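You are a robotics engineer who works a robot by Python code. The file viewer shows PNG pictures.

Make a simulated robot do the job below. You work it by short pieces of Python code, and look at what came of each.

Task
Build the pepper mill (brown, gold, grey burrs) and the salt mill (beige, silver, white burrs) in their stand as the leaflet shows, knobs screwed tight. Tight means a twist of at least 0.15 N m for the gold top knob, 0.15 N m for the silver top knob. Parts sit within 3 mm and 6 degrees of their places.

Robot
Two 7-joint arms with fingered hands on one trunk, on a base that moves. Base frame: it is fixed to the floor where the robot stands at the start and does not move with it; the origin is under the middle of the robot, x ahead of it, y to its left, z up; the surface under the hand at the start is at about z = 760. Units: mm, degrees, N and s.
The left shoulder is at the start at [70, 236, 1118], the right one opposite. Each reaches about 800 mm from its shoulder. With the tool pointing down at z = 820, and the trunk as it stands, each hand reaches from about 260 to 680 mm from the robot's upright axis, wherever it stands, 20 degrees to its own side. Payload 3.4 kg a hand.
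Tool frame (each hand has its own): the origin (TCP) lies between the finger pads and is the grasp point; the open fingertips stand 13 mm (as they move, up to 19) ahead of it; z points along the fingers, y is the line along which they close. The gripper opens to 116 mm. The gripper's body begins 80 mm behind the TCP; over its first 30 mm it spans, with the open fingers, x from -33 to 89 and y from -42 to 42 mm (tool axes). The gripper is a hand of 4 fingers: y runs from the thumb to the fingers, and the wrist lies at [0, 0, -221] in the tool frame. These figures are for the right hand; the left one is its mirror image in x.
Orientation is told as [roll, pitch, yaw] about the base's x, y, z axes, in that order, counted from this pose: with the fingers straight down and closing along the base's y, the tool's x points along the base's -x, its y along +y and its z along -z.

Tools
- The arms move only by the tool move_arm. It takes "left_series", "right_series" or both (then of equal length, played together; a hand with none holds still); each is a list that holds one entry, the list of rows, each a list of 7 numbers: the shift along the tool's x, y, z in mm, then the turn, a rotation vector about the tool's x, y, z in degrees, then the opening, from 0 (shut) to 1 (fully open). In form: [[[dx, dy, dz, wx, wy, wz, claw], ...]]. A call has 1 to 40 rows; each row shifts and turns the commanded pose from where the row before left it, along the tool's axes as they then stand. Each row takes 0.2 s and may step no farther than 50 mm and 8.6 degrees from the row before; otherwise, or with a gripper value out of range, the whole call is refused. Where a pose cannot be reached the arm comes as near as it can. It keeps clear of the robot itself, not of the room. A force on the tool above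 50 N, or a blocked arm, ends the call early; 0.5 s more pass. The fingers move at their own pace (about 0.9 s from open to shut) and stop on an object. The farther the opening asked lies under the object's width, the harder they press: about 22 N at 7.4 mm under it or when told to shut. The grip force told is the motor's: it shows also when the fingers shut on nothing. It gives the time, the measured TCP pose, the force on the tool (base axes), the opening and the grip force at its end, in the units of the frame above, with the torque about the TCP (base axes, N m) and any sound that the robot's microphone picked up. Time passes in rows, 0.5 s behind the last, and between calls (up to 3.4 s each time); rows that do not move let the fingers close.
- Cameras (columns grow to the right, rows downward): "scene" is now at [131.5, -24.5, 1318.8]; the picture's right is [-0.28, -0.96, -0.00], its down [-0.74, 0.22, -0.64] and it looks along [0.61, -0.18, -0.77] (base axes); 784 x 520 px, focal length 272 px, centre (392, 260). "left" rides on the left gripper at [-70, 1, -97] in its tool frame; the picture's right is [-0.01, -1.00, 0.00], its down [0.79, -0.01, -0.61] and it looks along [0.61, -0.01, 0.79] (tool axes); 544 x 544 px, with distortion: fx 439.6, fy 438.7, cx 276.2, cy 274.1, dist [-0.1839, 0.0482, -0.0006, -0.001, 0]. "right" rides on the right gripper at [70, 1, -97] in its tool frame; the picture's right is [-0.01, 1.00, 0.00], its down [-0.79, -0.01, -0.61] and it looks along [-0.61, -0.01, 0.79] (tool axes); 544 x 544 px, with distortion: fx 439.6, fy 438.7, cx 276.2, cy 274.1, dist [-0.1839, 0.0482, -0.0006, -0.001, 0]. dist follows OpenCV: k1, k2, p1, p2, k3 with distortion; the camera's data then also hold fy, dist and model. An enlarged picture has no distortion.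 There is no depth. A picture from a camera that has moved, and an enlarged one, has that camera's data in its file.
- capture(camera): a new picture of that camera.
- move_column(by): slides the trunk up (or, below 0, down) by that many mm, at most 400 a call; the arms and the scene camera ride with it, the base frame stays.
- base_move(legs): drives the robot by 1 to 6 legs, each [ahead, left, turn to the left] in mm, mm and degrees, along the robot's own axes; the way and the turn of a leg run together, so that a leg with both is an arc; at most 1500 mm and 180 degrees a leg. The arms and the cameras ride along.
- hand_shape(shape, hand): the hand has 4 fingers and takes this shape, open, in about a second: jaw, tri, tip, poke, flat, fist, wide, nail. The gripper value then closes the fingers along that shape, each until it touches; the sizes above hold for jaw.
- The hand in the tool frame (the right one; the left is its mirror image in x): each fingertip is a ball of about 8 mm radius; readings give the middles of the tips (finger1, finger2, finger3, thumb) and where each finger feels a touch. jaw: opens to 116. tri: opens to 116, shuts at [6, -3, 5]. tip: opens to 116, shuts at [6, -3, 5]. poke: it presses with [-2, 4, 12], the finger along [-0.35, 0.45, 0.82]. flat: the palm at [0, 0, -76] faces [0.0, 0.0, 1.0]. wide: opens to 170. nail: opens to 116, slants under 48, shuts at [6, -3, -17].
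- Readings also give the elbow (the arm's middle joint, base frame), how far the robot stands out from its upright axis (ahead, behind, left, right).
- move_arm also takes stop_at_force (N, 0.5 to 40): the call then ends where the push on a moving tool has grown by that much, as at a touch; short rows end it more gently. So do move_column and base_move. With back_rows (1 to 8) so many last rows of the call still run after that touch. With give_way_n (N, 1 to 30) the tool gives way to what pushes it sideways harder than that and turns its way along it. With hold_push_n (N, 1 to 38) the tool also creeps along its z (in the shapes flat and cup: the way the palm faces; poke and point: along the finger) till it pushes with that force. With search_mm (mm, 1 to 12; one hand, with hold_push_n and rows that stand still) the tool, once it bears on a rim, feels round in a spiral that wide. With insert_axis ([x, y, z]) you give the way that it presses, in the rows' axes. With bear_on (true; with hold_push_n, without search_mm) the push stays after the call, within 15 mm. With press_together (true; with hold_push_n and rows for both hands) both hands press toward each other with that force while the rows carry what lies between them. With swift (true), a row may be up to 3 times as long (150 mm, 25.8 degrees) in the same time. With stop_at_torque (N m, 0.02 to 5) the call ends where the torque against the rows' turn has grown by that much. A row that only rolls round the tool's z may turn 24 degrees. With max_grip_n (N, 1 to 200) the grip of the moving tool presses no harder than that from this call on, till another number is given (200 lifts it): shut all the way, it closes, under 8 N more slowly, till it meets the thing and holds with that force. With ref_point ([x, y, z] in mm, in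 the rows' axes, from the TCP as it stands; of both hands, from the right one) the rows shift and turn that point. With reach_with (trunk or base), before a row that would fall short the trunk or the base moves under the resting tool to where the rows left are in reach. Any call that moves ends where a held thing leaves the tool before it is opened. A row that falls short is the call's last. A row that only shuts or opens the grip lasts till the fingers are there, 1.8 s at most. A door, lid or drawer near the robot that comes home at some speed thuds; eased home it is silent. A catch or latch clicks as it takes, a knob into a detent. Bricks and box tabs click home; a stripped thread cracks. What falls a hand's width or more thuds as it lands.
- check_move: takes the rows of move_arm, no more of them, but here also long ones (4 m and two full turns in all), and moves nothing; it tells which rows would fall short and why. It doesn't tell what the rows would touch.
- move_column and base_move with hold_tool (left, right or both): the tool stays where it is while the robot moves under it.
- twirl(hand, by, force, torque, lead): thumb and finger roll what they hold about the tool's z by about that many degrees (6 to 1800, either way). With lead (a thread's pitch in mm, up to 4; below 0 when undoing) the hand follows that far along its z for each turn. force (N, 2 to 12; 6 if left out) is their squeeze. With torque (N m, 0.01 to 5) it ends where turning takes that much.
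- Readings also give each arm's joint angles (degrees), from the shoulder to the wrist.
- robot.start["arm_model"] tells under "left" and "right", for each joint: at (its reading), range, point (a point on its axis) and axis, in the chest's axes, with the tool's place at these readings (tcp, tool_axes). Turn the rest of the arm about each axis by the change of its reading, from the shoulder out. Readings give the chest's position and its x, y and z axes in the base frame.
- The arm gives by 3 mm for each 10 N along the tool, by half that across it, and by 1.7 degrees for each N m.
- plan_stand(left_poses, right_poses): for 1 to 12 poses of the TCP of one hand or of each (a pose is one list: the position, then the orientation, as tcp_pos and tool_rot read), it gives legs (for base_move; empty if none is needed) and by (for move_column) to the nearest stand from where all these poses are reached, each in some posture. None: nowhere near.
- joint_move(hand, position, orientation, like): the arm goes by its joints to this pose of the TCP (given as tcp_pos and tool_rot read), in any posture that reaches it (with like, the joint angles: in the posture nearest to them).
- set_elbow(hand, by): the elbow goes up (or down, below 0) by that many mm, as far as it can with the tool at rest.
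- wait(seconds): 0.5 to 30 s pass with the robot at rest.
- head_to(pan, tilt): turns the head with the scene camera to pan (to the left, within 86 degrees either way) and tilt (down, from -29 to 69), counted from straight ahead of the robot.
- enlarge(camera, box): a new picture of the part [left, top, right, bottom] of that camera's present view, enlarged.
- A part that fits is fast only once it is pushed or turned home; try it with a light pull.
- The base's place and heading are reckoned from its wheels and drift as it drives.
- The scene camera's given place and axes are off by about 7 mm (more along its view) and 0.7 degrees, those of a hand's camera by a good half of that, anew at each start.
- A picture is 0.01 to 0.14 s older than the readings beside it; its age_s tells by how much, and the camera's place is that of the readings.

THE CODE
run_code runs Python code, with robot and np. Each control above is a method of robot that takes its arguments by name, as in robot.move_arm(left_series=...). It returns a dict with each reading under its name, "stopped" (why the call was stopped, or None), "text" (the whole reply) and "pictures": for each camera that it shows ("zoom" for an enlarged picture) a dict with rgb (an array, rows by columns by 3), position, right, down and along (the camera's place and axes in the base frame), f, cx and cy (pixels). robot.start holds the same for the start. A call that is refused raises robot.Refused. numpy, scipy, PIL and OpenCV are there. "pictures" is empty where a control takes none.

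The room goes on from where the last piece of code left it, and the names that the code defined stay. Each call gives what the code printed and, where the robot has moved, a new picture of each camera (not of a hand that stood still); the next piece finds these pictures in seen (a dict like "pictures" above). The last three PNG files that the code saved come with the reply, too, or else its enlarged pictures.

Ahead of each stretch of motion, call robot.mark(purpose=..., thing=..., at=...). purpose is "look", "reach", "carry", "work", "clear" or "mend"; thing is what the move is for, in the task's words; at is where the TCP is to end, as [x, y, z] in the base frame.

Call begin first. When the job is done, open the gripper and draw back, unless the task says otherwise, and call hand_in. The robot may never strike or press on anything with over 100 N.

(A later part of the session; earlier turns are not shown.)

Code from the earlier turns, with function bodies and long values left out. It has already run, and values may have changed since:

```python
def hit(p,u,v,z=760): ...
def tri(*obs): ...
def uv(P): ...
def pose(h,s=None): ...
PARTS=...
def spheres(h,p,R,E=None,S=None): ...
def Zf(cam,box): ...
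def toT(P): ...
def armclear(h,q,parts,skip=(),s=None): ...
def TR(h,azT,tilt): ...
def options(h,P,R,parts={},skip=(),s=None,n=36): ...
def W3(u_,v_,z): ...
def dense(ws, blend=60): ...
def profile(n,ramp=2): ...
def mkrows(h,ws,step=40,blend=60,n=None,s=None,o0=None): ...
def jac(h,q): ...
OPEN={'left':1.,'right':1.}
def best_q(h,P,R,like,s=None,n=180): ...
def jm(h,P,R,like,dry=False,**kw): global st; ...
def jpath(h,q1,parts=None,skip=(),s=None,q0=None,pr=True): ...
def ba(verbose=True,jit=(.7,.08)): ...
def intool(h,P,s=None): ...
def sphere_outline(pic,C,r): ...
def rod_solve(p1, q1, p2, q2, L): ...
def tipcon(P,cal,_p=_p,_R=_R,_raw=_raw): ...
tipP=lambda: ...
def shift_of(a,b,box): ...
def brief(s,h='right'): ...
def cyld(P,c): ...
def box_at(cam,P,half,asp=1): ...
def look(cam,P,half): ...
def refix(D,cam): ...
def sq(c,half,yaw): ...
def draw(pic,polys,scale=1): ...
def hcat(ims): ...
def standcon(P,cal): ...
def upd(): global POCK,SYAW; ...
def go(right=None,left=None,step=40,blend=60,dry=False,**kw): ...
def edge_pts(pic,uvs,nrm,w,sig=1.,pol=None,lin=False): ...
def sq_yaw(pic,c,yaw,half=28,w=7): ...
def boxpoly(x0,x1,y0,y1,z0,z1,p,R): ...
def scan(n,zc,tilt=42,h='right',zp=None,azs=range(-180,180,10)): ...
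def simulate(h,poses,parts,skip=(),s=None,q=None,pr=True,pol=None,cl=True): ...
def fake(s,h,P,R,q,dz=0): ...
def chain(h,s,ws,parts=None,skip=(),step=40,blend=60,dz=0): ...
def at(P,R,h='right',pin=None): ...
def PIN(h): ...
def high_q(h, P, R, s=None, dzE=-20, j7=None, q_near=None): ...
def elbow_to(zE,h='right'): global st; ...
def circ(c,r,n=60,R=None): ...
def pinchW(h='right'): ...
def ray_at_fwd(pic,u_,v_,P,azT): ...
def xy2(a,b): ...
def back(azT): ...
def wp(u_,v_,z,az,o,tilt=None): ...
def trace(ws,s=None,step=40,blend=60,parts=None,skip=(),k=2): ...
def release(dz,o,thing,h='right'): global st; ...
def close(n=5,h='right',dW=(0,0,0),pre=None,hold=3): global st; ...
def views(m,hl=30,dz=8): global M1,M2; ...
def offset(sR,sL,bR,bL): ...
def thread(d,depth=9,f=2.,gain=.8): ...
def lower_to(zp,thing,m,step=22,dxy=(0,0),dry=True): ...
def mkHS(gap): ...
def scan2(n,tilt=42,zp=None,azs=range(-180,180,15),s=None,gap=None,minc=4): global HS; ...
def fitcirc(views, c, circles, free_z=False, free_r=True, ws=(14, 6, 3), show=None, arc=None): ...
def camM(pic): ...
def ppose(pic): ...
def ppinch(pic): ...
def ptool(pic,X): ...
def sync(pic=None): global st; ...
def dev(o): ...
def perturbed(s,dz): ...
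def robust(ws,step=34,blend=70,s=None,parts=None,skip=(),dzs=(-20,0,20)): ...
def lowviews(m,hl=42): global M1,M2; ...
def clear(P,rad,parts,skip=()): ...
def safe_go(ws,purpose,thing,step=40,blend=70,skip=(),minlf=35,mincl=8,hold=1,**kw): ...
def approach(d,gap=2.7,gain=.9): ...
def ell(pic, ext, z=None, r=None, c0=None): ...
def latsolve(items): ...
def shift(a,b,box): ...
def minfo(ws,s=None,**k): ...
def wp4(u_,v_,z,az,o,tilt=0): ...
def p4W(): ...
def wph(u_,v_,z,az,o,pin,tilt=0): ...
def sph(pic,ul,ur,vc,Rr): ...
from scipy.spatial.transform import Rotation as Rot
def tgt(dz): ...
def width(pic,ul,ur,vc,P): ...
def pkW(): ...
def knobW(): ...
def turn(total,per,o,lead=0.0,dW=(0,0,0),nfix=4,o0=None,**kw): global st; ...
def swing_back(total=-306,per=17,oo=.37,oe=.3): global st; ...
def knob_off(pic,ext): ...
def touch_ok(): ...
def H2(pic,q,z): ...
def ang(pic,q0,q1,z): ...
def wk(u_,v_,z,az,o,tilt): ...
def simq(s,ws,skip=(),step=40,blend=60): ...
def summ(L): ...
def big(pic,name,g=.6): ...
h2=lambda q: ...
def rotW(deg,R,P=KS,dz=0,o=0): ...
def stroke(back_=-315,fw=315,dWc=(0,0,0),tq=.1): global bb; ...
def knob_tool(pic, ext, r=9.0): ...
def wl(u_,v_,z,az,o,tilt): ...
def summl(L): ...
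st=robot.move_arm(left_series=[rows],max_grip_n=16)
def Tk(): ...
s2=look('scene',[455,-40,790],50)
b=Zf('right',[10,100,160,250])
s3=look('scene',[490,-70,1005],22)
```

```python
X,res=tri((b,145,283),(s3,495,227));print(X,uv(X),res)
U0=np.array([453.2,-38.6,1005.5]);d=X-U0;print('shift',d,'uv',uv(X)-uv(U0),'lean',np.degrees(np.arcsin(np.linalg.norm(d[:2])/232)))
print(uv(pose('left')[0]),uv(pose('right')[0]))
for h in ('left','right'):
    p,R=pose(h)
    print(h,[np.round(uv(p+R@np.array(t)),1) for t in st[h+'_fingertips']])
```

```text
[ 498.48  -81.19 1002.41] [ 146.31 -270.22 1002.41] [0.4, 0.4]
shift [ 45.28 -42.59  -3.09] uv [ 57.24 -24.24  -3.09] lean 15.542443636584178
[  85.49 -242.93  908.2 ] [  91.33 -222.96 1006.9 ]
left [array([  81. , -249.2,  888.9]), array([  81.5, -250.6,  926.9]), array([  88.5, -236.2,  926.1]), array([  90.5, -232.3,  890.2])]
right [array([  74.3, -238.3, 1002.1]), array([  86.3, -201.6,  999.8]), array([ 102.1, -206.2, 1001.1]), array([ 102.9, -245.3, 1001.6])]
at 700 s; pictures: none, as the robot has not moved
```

```python
p,R=pose('right')
PKn=np.array([18.7,0.2,4.3])
Rt=TR('right',157,15.5);Pt=X-Rt@np.array([2.0,0,-5.2]);pin_t=Pt+Rt@PKn;pin0=p+R@PKn
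print(uv(Pt),uv(pin0),uv(pin_t))
az0=54.5+20.3
fr=np.cumsum([.08,.17,.2,.2,.17,.11,.05,.02,0,0,0,0]);ft=np.cumsum([0,0,0,0,.03,.08,.15,.2,.21,.17,.11,.05]);fti=np.cumsum([0,0,.05,.1,.15,.2,.2,.15,.1,.05,0,0])
rows=[];poses=[];Rp=R;pp=pin0
for i in range(12):
    Rn=TR('right',az0+(157-az0)*fr[i],15.5*fti[i]);pn=pin0+(pin_t-pin0)*ft[i]
    rows.append([*map(float,Rp.T@(pn-pp)),*map(float,np.degrees(Rot.from_matrix(Rp.T@Rn).as_rotvec())),.42]);Rp,pp=Rn,pn;poses.append((pn-Rn@PKn,Rn))
HS=mkHS(49)
axm=(X-np.array([453.2,-38.6,775+7.5]));axm=np.r_[d[:2]/232,0];axm[2]=np.sqrt(1-axm@axm)
for P_,R_ in poses:
    S,rad=spheres('right',P_,R_);q=S-X;h_=q@axm;rr_=np.linalg.norm(q-np.outer(h_,axm),axis=1)
    ck=np.hypot(np.maximum(rr_-13,0),np.maximum(h_,0))-rad;chd=np.linalg.norm(S-(X-axm*46),axis=1)-28-rad
    print(round(ck.min(),1),round(chd.min(),1),end=' | ')
L=simulate('right',poses,{k_:v for k_,v in PARTS.items() if k_!='saltbody'})
print(robot.check_move(right_series=[mkrows('right',[(P_,R_,.42) for P_,R_ in poses],40,1)[0]])['text'][:100])
```

```text
[ 143.26 -268.92  997.94] [  86.18 -241.   1002.83] [ 158.71 -275.7   988.8 ]
14.4 14.6 | 19.6 17.9 | 27.6 23.4 | 36.4 29.8 | 41.6 33.7 | 40.5 32.4 | 30.5 23.6 | 17.9 14.1 | 9.8 9.3 | 9.2 9.9 | 11.9 12.4 | 13.8 14.0 | right 12 rows; min clear 44 pepbody row 3 leaflet 105 maxerr 0.2 end q [104.  42. -99. 130. -76.  69.  68.] elbow [ 397. -521. 1242.] min mg 14
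every row is in reach
right fingertips at the last pose, as now bent (base frame): [[505.0, -96.0, 9
at 700 s; pictures: scene, right, left
```

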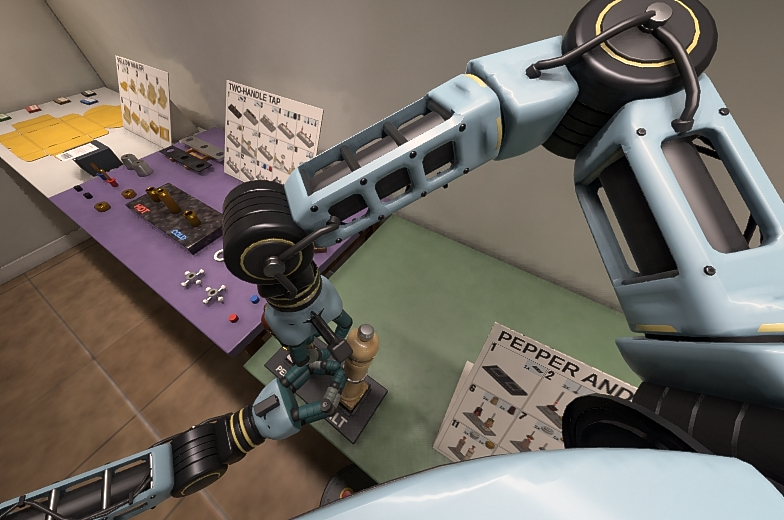

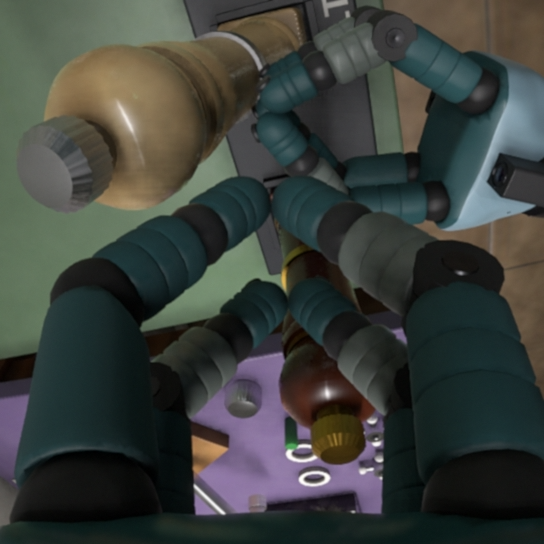

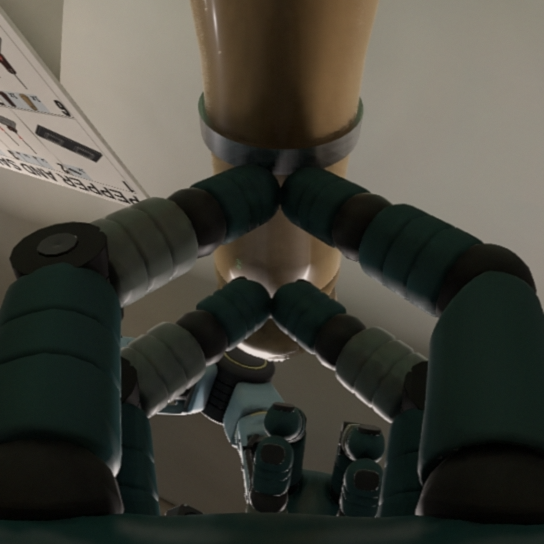

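```python
b=Zf('right',[0,90,150,240])
s3=look('scene',[495,-80,1003],22)
b2=Zf('right',[180,0,340,160])
r_=robot.capture(camera='left');print(r_['text'][:1500])
```

```text
taken
at 700 s; pictures: 1180_zoom.png, 1182_zoom.png, 1183_zoom.png
```

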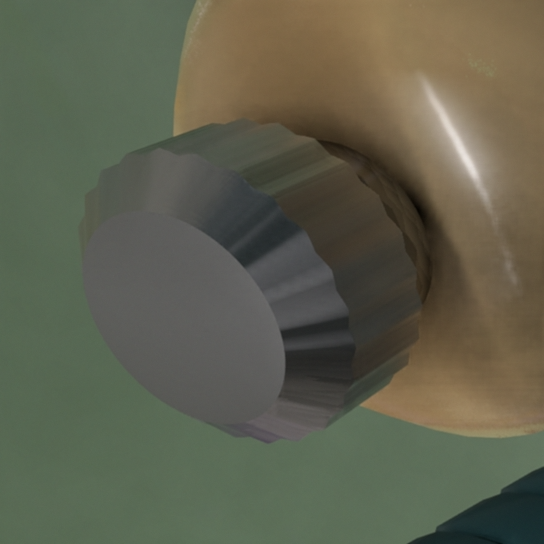

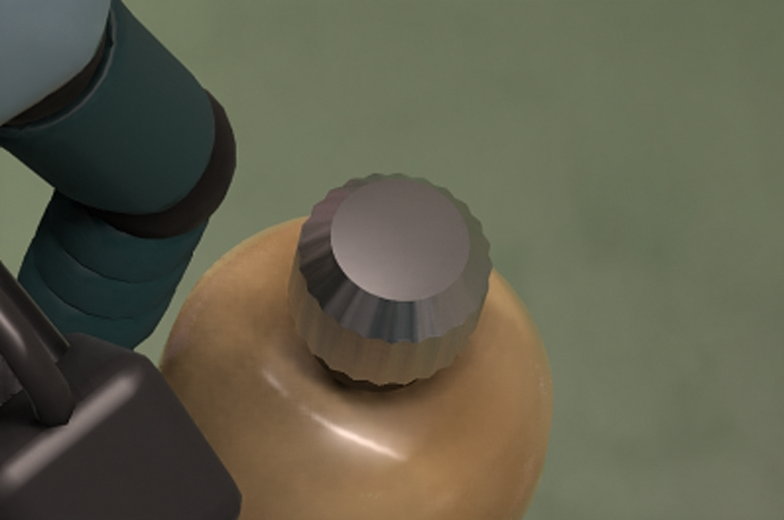

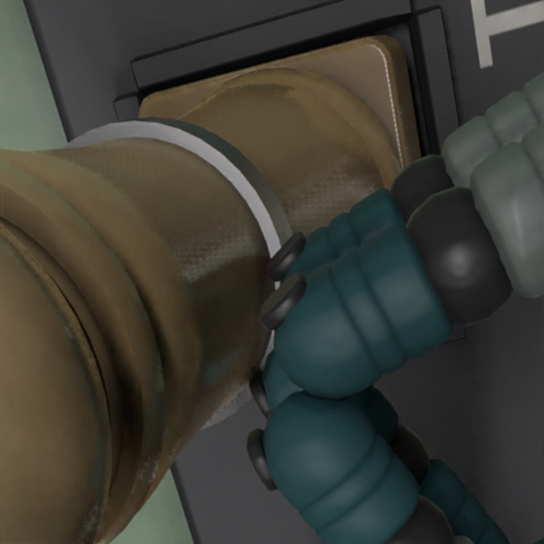

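```python
robot.mark(purpose='mend',thing='salt mill',at=list(map(float,Pt)))
st=robot.move_arm(right_series=[rows],ref_point=list(map(float,PKn)),swift=True);OPEN['right']=.42
brief(st);brief(st,'left');print(pose('right')[0]-Pt,st['left_fingertips'])
b=Zf('right',[180,170,390,380])
s3=look('scene',[495,-80,1003],45)
```

```text
703.4 [495.5, -82.2, 999.0] [-0.2, -15.6, 136.7] gap 48.9 grip 0.0 touch None F [0.6, -0.6, 0.8] None T [0.01, -0.01, 0.01] stopped None []
703.4 [451.2, -36.5, 908.2] [-118.0, 89.6, 15.7] gap 10.9 grip 15.8 touch [[-23.0, 7.2, 10.9], None, None, [-23.0, -11.3, 10.4]] F [-1.5, 4.6, 12.6] None T [-0.03, -0.06, 0.06] stopped None []
[-0.57 -3.28  1.06] [[-18.9, 6.1, 1.3], [18.9, 8.1, 2.1], [18.7, -6.6, 2.7], [-18.9, -8.3, 1.5]]
at 703 s; pictures: scene, right, left, 1186_zoom.png, 1188_zoom.png
```

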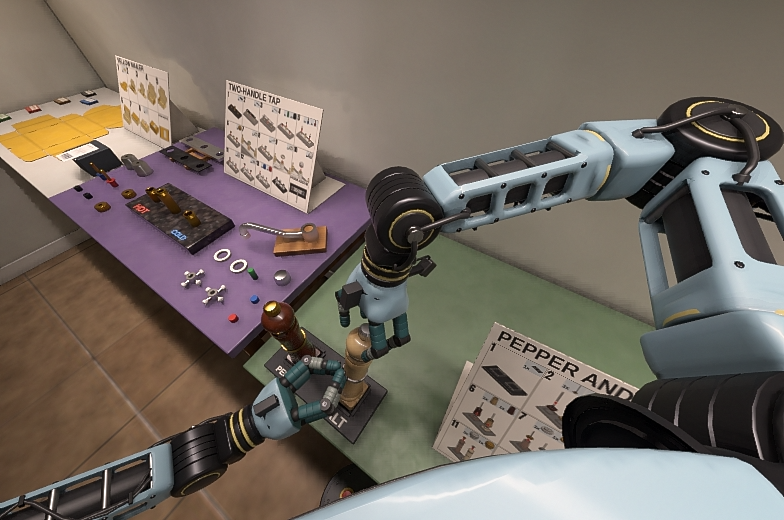

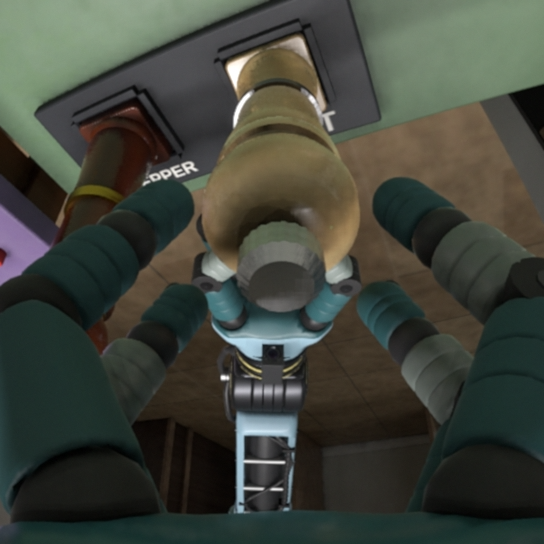

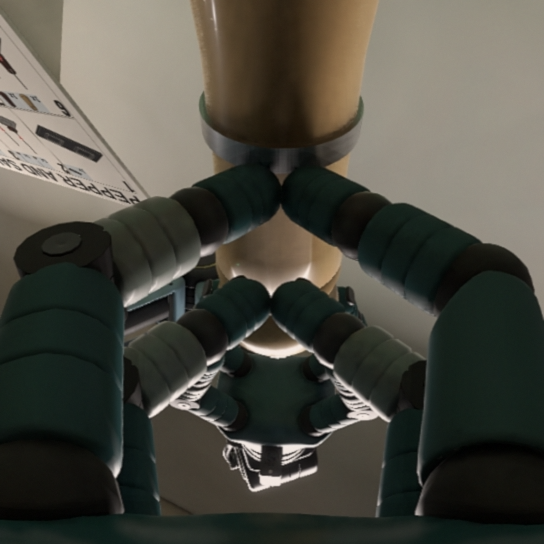

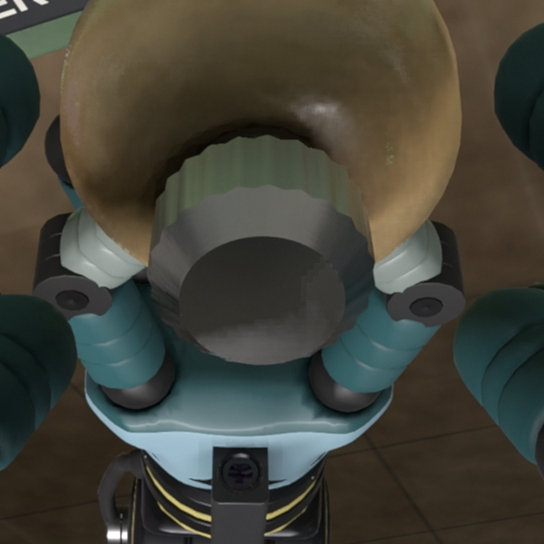

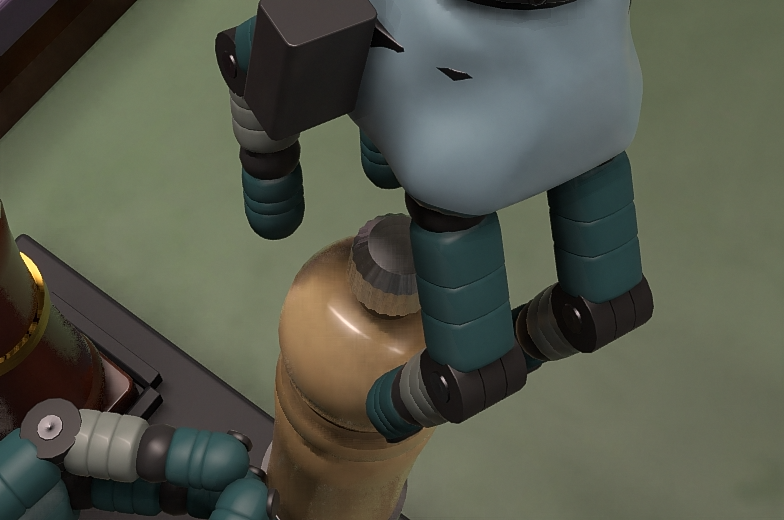

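```python
p,R=pose('right');p2=np.array(b['raw']['position'])-R@np.array([70,1,-97.])
dep=b['f']*18/166;Xn=b['position']+dep*(b['along']+b['right']*(262.5-b['cx'])/b['f']+b['down']*(300-b['cy'])/b['f'])
k=R.T@(Xn-p2);print(Xn,k)
dx=float(np.clip(k[0]-2.0,-6,0))
robot.mark(purpose='mend',thing='salt mill',at=list(map(float,p+R@[dx,0,0])))
rows=[[dx*.6,float(k[1])*.6,0,0,0,0,.36],[dx*.4,float(k[1])*.4,0,0,0,0,.3]]+[[0,0,0,0,0,0,0.]]*3
st=robot.move_arm(right_series=[rows],max_grip_n=6);OPEN['right']=0.
brief(st);brief(st,'left');print(st['right_fingertips'])
b=Zf('right',[180,170,390,380])
```

```text
[ 497.94  -82.07 1004.91] [ 1.06 -0.86 -6.94]
706.9 [496.0, -80.5, 998.9] [-0.2, -15.6, 136.7] gap 0.2 grip 5.8 touch None F [0.4, -0.9, 2.1] [0.62, -0.29, 1.37] T [-0.02, 0.04, 0.0] stopped None []
706.9 [451.0, -36.5, 908.1] [-112.8, 89.6, 21.0] gap 10.9 grip 15.9 touch [[-23.0, 7.2, 9.8], None, None, [-22.3, -11.7, 10.0]] F [-1.2, 5.2, 12.4] [-2.0, 4.17, 12.8] T [0.02, -0.04, 0.04] stopped None []
[[18.8, 9.1, 4.9], [-18.8, 8.1, 5.6], [-18.6, -8.4, 5.8], [18.5, -6.8, 5.2]]
at 707 s; pictures: scene, right, left, 1191_zoom.png
```

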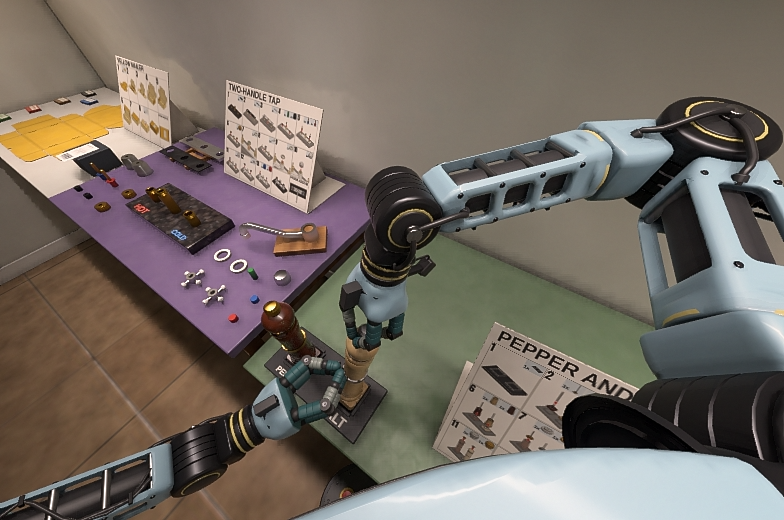

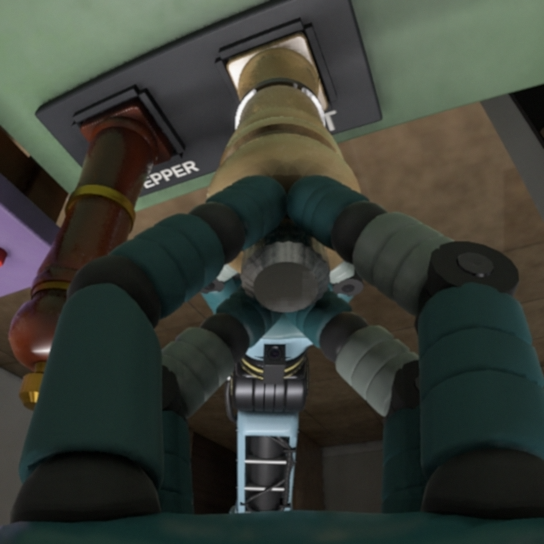

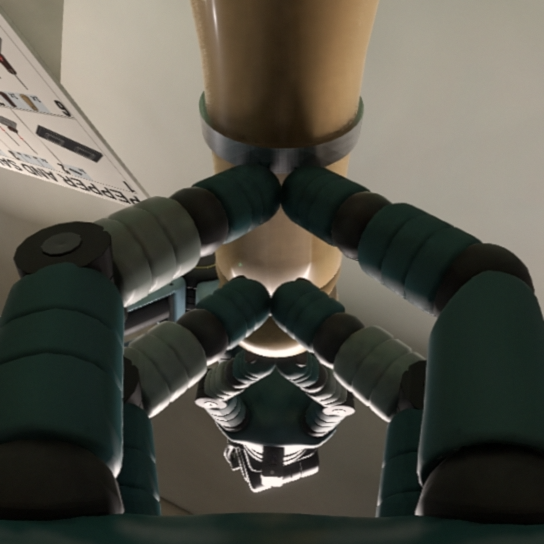

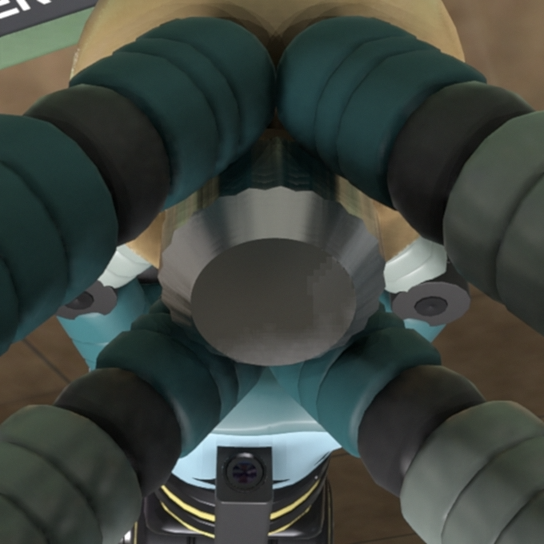

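```python
pl_,Rl=pose('left')
robot.mark(purpose='mend',thing='salt mill',at=list(map(float,pl_+Rl@[5,0,-12])))
rows=[[1.5,0,-2.5,0,0,0,0.],[2,0,-4,0,0,0,0.],[1.5,0,-4,0,0,0,.3],[0,0,-1.5,0,0,0,.6],[0,0,0,0,0,0,.6]]
st=robot.move_arm(left_series=[rows]);OPEN['left']=.6
brief(st);brief(st,'left');print(st['right_fingertips'],st['left_fingertips'])
b=Zf('right',[180,170,390,380])
b2=Zf('right',[200,10,360,170])
s2=look('scene',[455,-40,790],50)
```

```text
708.5 [496.5, -80.5, 999.7] [-0.2, -15.7, 136.7] gap 0.2 grip 6.2 touch None F [1.1, 1.1, 2.0] None T [0.03, -0.01, 0.02] stopped None []
708.5 [443.1, -29.0, 910.8] [-31.8, 89.7, 102.1] gap 69.0 grip 0.1 touch None F [0.8, -0.4, -0.2] None T [0.04, 0.02, 0.0] stopped None []
[[18.8, 6.2, 3.4], [-19.0, 5.4, 4.3], [-18.9, -4.8, 5.0], [19.1, -4.0, 4.2]] [[-18.9, 42.2, 4.6], [19.0, 42.0, 5.3], [19.7, -44.0, 5.3], [-18.4, -43.0, 5.8]]
at 709 s; pictures: scene, left, 1194_zoom.png, 1195_zoom.png, 1197_zoom.png
```

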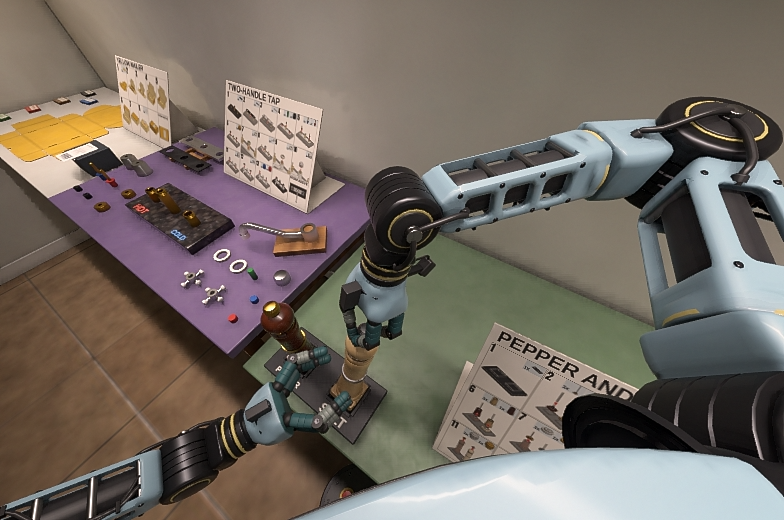

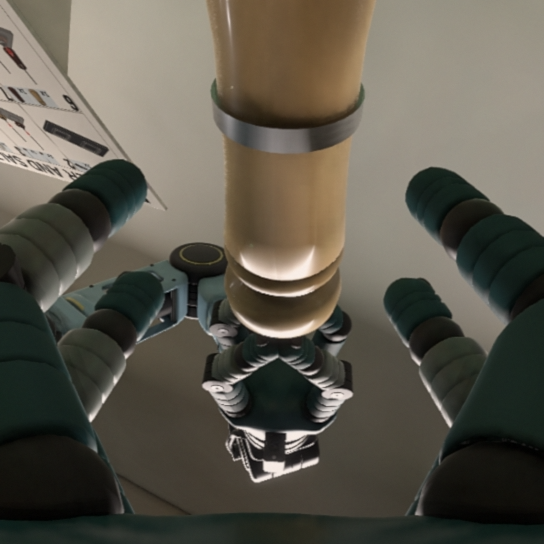

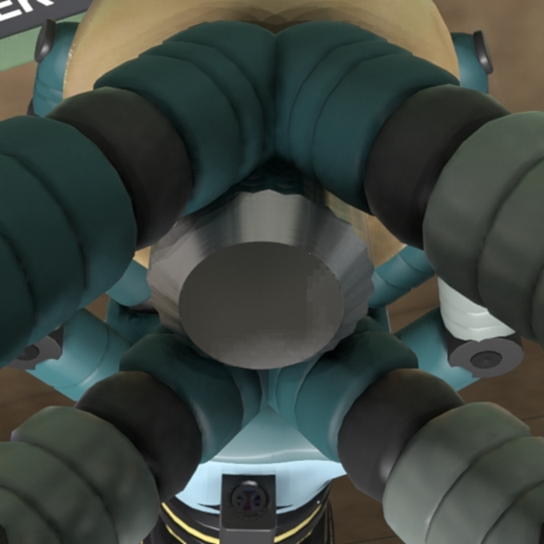

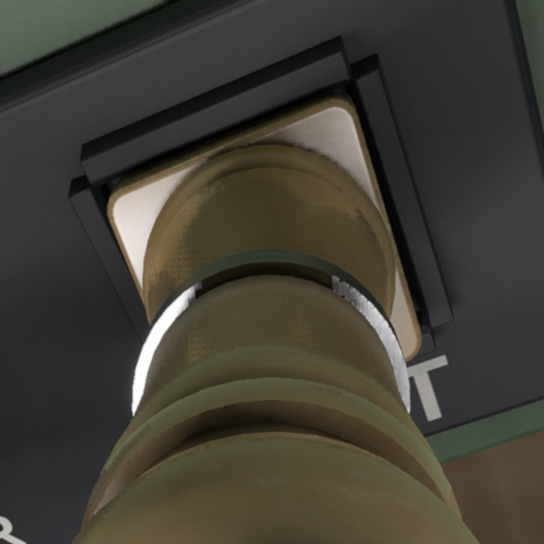

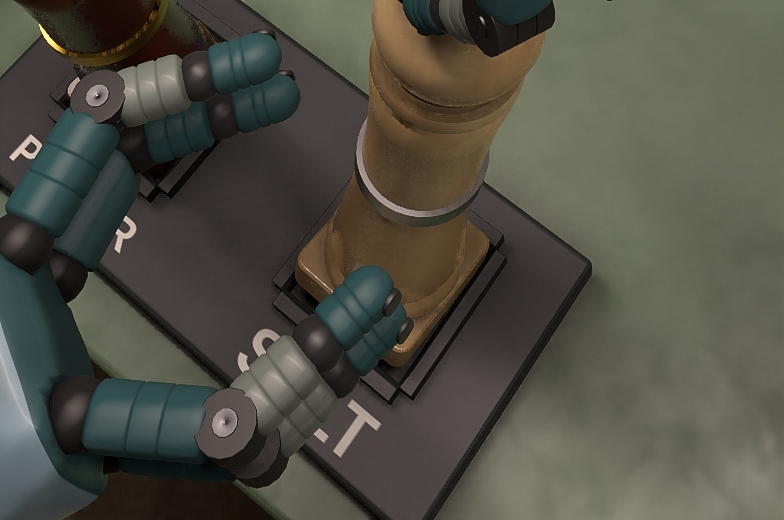

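```python
p,R=pose('right');kt=np.array([0.3,-0.5,-5.5]);K1=p+R@kt;K2=np.array([453.2,-38.6,1007.3]);print(K1,K2)
w=np.array([.5,1,1.4,1.6,1.6,1.6,1.6,1.6,1.5,1.3,1.1,.9,.7,.4]);f=np.cumsum(w)/w.sum()
rows=[];Rp,pp=R,K1
for f_ in f:
    Rn=TR('right',157,15.6*(1-f_));pn=K1+(K2-K1)*f_+[0,0,4*2.2*f_*(1-f_)]
    rows.append([*map(float,Rp.T@(pn-pp)),*map(float,np.degrees(Rot.from_matrix(Rp.T@Rn).as_rotvec())),0.]);Rp,pp=Rn,pn
robot.mark(purpose='mend',thing='salt mill',at=list(map(float,K2-Rp@kt)))
st=robot.move_arm(right_series=[rows],ref_point=list(map(float,kt)),stop_at_force=6)
brief(st);brief(st,'left');print(st['right_fingertips'])
b=Zf('right',[180,170,390,380])
b2=Zf('right',[200,0,360,160])
s2=look('scene',[455,-40,790],50)
```

```text
[ 498.12  -81.37 1004.92] [ 453.2  -38.6 1007.3]
712.5 [452.7, -38.5, 1001.3] [0.0, -0.1, 136.8] gap 0.2 grip 3.1 touch None F [1.2, 0.0, -0.4] None T [0.0, -0.03, 0.03] stopped None []
712.5 [443.1, -28.8, 910.6] [-32.3, 89.7, 101.3] gap 69.0 grip 0.1 touch None F [0.4, 0.2, 0.6] None T [-0.02, -0.02, 0.0] stopped None []
[[19.2, 5.8, 5.0], [-19.0, 5.4, 4.3], [-19.1, -4.8, 4.7], [19.1, -4.0, 4.2]]
at 713 s; pictures: scene, right, 1200_zoom.png, 1201_zoom.png, 1203_zoom.png
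```

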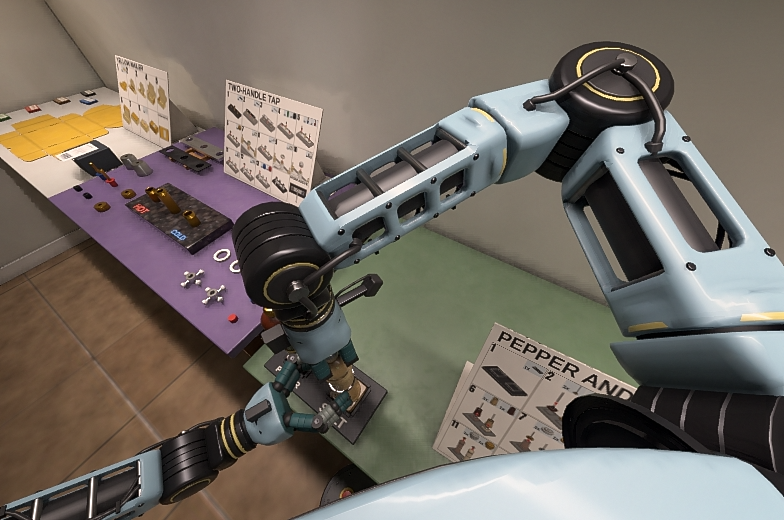

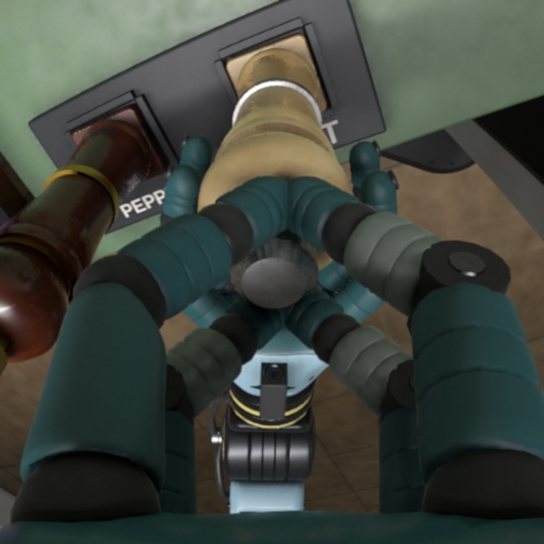

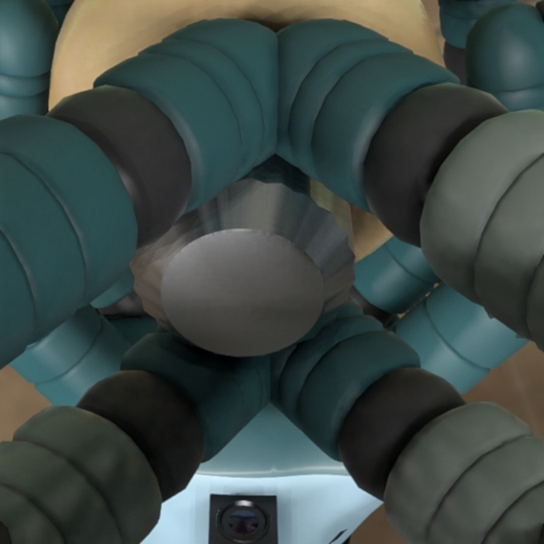

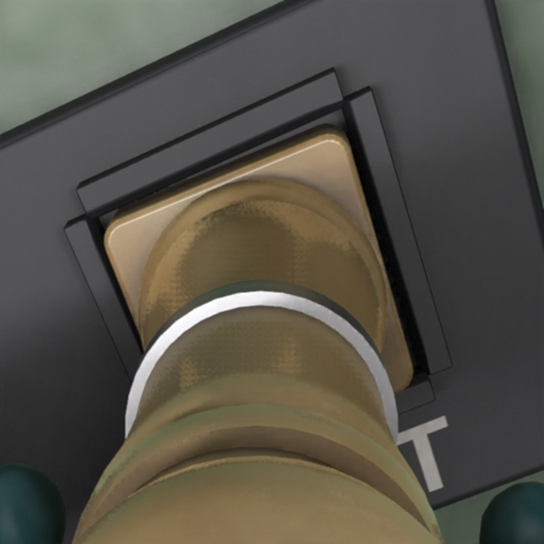

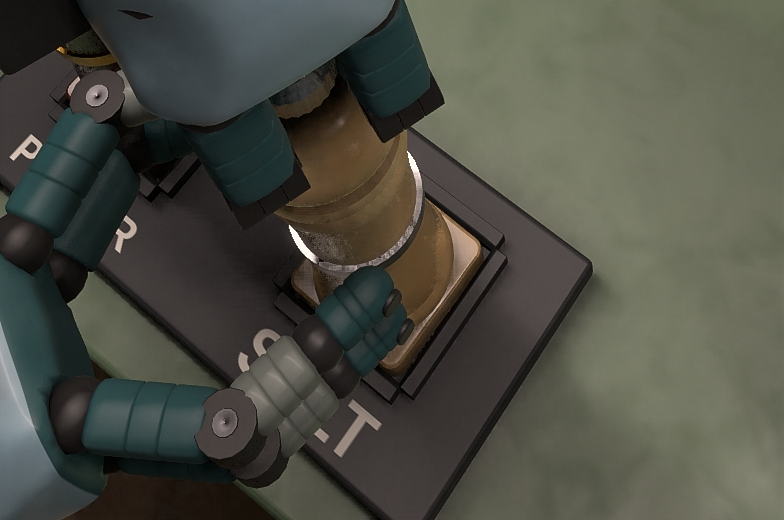

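```python
p,R=pose('right');p2=np.array(b['raw']['position'])-R@np.array([70,1,-97.])
k=knob_tool(b,(161,325,229,356))
d=np.array([k[0]-19.8,k[1]+0.2,k[2]+6.0]);print(d)
robot.mark(purpose='mend',thing='silver top knob',at=list(map(float,p+R@d)))
rows=[[0,0,0,0,0,0,.34]]+[[*map(float,d*w_),0,0,0,o_] for w_,o_ in ((.25,.34),(.45,.32),(.3,.3))]
st=robot.move_arm(right_series=[rows]);OPEN['right']=.3
brief(st);print(st['right_fingertips'],st['right_joint angles'])
b=Zf('right',[190,100,380,290]);big(b,'b.png',.75)
```

```text
centre [ 454.4  -36.1 1006.1] uv [  89.3 -243.2 1006.1] r 9.0 res [ 0.2 -0.2 -0.2  0.2]
knob top in tool [ 0.5 -3.3 -5.1] pose diff [-0.97  0.36 -0.28]
[-19.3  -3.1   0.9]
714.4 [439.5, -22.0, 998.9] [0.0, -0.1, 136.8] gap 35.2 grip 0.1 touch None F [0.1, 0.0, 0.4] None T [0.0, 0.0, 0.03] stopped None []
[[19.5, 25.2, 4.1], [-18.8, 25.0, 4.4], [-19.4, -27.1, 5.3], [19.0, -24.6, 4.5]] [109.1, 10.5, -98.0, 117.1, -75.3, 77.8, 85.9]
at 714 s; pictures: scene, right, b.png
```

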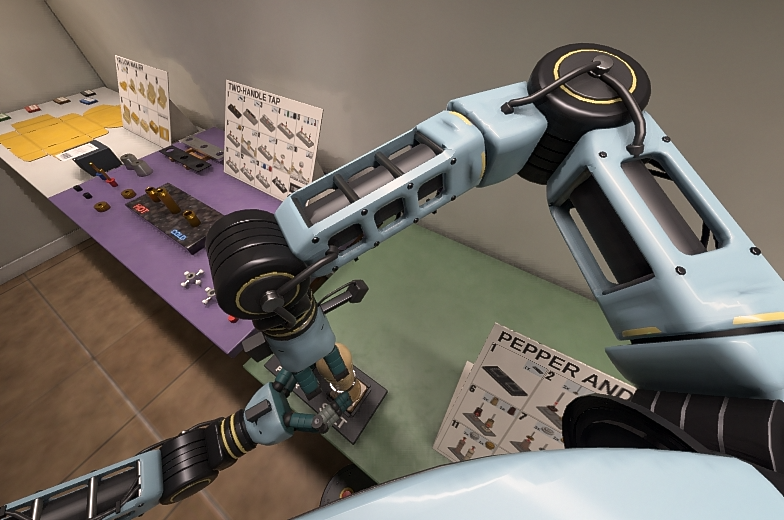

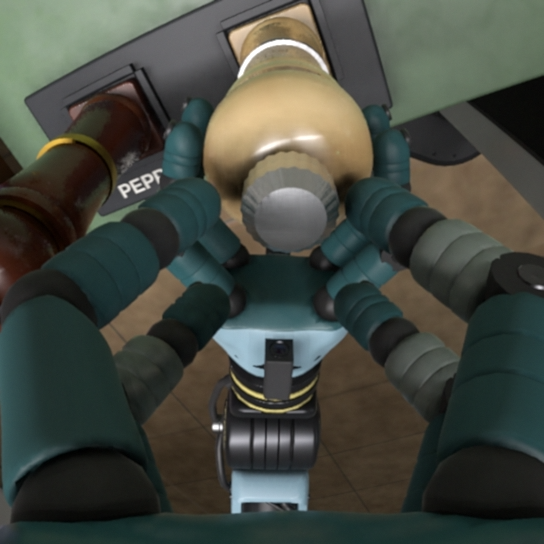

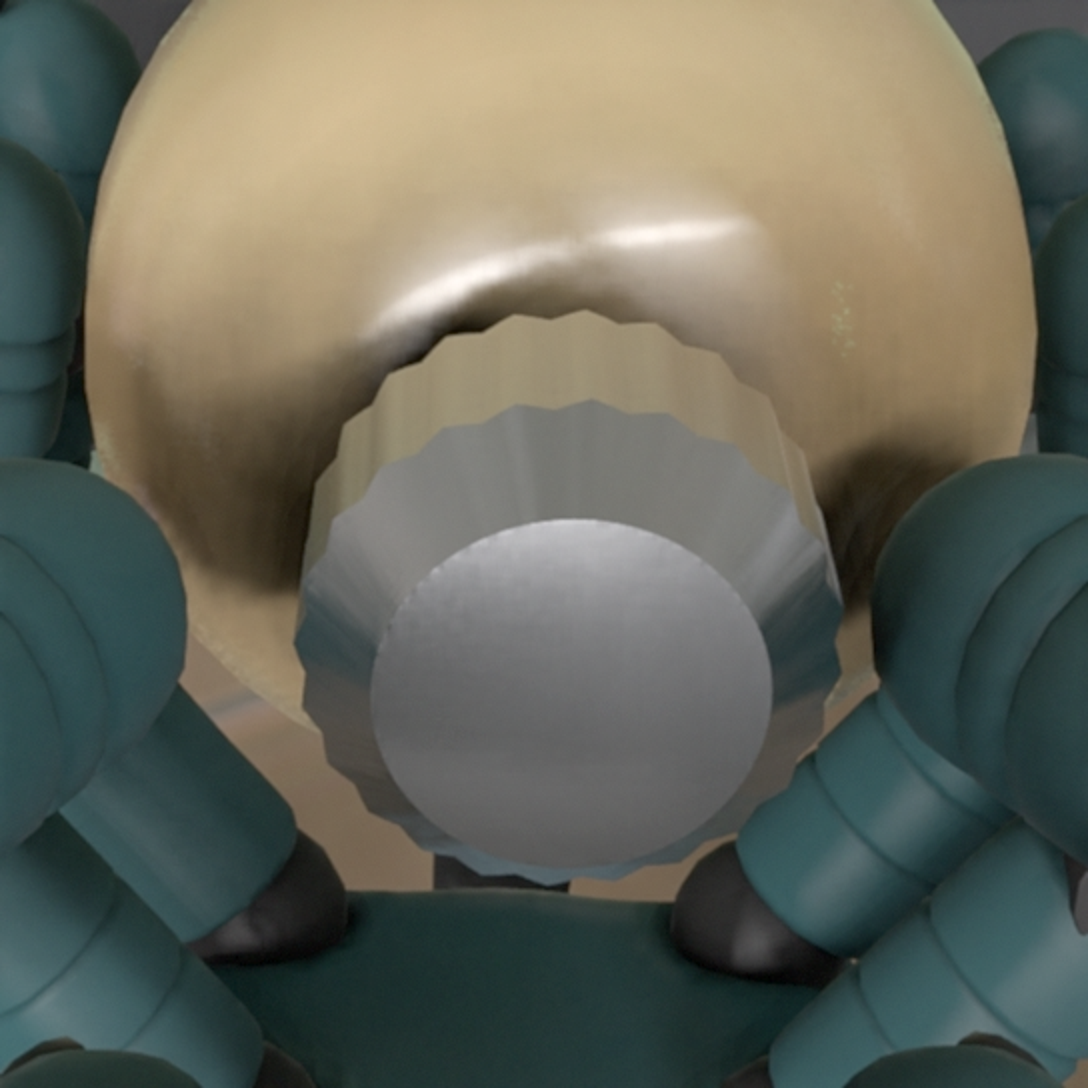

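```python
def phase(ext,pks,yaw):
    c,_=ell(b,ext,r=9.0,c0=knobW()+[0,0,9]);out=[]
    for q in pks:
        H=hit(b,q[0],q[1],c[2]-5.0)-c;out.append((np.degrees(np.arctan2(H[1],H[0]))+yaw-136.8,np.hypot(H[0],H[1])))
    return np.round(out,1)
print(phase((185.5,386.5,259.5,434.5),[(x/2,y/2) for x,y in [(383,464),(445,426),(516,404),(594,400),(668,413),(737,443)]],136.8).T)
import glob;print(glob.glob('*1163*'),glob.glob('/*/*1163*'),glob.glob('/*/*/*1163*'))
k=knob_tool(b,(185.5,386.5,259.5,434.5))
```

```text
centre [ 453.   -38.7 1006.2] uv [  88.9 -246.2 1006.2] r 9.0 res [-0.1  0.1  0.1 -0.1]
[[ -1.6 -16.9 -32.1 -48.  -63.4 -79.1]
 [ 12.4  12.3  12.3  12.2  12.3  12.5]]
[] [] []
centre [ 453.   -38.7 1006.2] uv [  88.9 -246.2 1006.2] r 9.0 res [-0.1  0.1  0.1 -0.1]
knob top in tool [21.79  1.42 -6.07] pose diff [-1.47 -0.74  1.22]
at 714 s; pictures: none, as the robot has not moved
```

```python
print(phase((176,372,268,436),[(222,221),(260,211),(298,211),(335,222)],80.0).T)
print(phase((178,374,269,438),[(224,220),(260,211),(298,211),(335,222)],104.2).T)
```

```text
centre [ 452.2  -36.5 1003.5] uv [  87.4 -244.4 1003.5] r 9.0 res [ 0.4 -0.4 -0.5  0.5]
[[ -77.6  -94.5 -110.6 -127.1]
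 [  12.1   12.1   12.2   12.3]]
centre [ 452.1  -36.7 1003.9] uv [  87.4 -244.6 1003.9] r 9.0 res [ 0.2 -0.2 -0.2  0.2]
[[ -53.9  -69.5  -85.4 -101.8]
 [  12.2   12.3   12.3   12.3]]
at 714 s; pictures: none, as the robot has not moved
```

```python
p,R=pose('right');PKn=np.array([18.7,0.2,4.3])
dW=R@np.array([k[0]-19.7,k[1]-0.1,0.])
ro=[-6,-14,-19,-21,-19,-13,-6,0];tr=[.3,.4,.3,0,0,0,0,0];rr=[];Rp=R
for t_,r_ in zip(tr,ro):
    rr.append([*map(float,Rp.T@dW*t_),0,0,float(r_),.33 if len(rr)<5 else .3]);Rp=Rp@Rot.from_rotvec([0,0,np.radians(r_)]).as_matrix()
pl_,Rl=pose('left');dl=Rl.T@(np.array([450.0,-34.8,906.4])-pl_);print(dl)
rl=[[*map(float,dl*w_),0,0,0,o_] for w_,o_ in zip((.2,.35,.3,.15,0,0,0,0),(.58,.55,.52,.48,.45,.42,.4,.4))]
robot.mark(purpose='mend',thing='silver top knob',at=list(map(float,p+R@PKn+dW-Rp@PKn)))
# rows about the pinch, written out for the TCP so that the left rows stay plain
rr2=[];Rp=R;pin=p+R@PKn;pp=p
for t_,r_,row in zip(tr,ro,rr):
    Rn=Rp@Rot.from_rotvec([0,0,np.radians(r_)]).as_matrix();pin=pin+dW*t_;pn=pin-Rn@PKn
    rr2.append([*map(float,Rp.T@(pn-pp)),0,0,float(r_),row[6]]);Rp,pp=Rn,pn
st=robot.move_arm(right_series=[rr2],left_series=[rl],swift=True);OPEN['left']=.4;OPEN['right']=.3
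brief(st);brief(st,'left');print(st['left_fingertips'],st['right_joint angles'])
b=Zf('right',[190,100,380,290])
```

```text
[-4.06 -0.68  9.41]
716.4 [443.2, -52.7, 998.5] [-0.1, 0.0, -125.1] gap 33.4 grip 0.0 touch None F [0.2, -0.4, 0.1] None T [-0.01, 0.02, -0.02] stopped None []
716.4 [449.8, -35.4, 905.3] [-28.1, 89.8, 105.6] gap 46.8 grip 0.1 touch [None, None, [18.8, -24.8, 4.5], None] F [-0.2, -0.3, 0.5] None T [-0.05, 0.01, 0.02] stopped None []
[[-18.6, 31.3, 3.7], [18.3, 30.2, 3.3], [18.5, -32.3, 5.0], [-18.9, -30.9, 5.4]] [102.4, 16.7, -93.4, 124.2, -80.1, 83.5, -9.5]
at 716 s; pictures: scene, right, left, 1209_zoom.png
```

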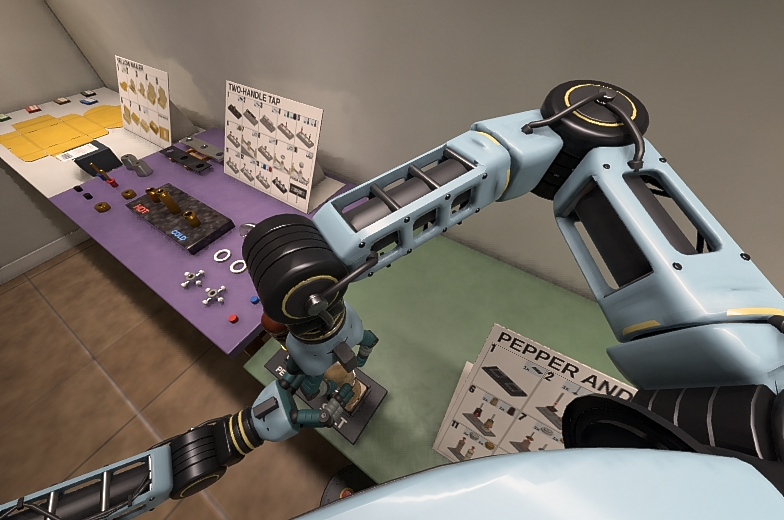

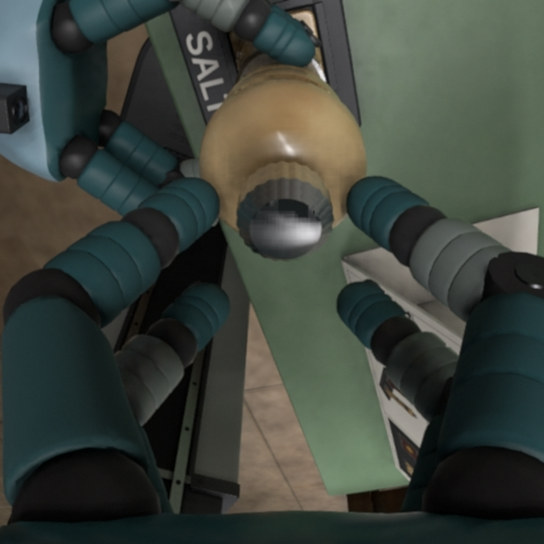

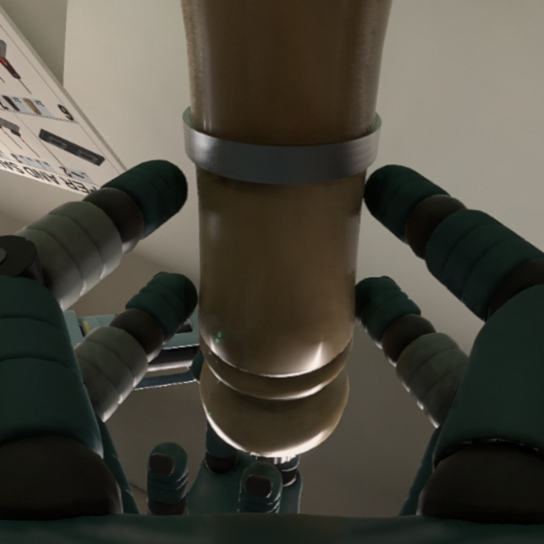

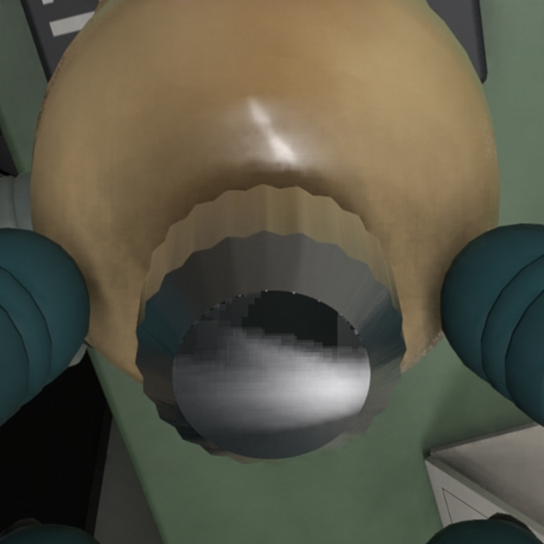

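```python
k=knob_tool(b,(172.5,371,290,459))
p,R=pose('right')
dW=R@np.array([k[0]-19.7,k[1]-0.1,0.])
robot.mark(purpose='mend',thing='silver top knob',at=list(map(float,p+dW)))
close(22,dW=dW,pre=0,hold=3);brief(st,'left')
b=Zf('right',[190,100,380,290]);big(b,'b.png',.75)
```

```text
centre [ 453.2  -37.8 1004.9] uv [  88.8 -245.2 1004.9] r 9.0 res [ 0.1 -0.1 -0.2  0.2]
knob top in tool [18.74  0.54 -6.34] pose diff [-1.21 -0.1   0.1 ]
717.8 [442.7, -53.2, 998.8] [0.0, 0.0, -125.2] gap 14.3 grip 0.7 touch [[19.4, 12.7, 4.5], None, None, [17.9, -12.4, 5.1]] F [-0.3, 0.3, -0.1] [-0.09, 0.13, 0.15] T [-0.03, 0.01, 0.0] stopped None []
[[19.6, 19.3, 4.2], [-18.9, 8.4, 4.8], [-18.9, -8.7, 4.4], [19.1, -18.9, 5.5]]
717.8 [449.2, -36.0, 906.5] [-32.8, 89.7, 101.1] gap 46.2 grip 0.0 touch [None, None, [19.2, -23.9, 5.2], None] F [0.9, 0.1, 0.1] [0.13, 0.37, 0.25] T [-0.04, 0.01, 0.02] stopped None []
at 718 s; pictures: scene, right, left, b.png
```

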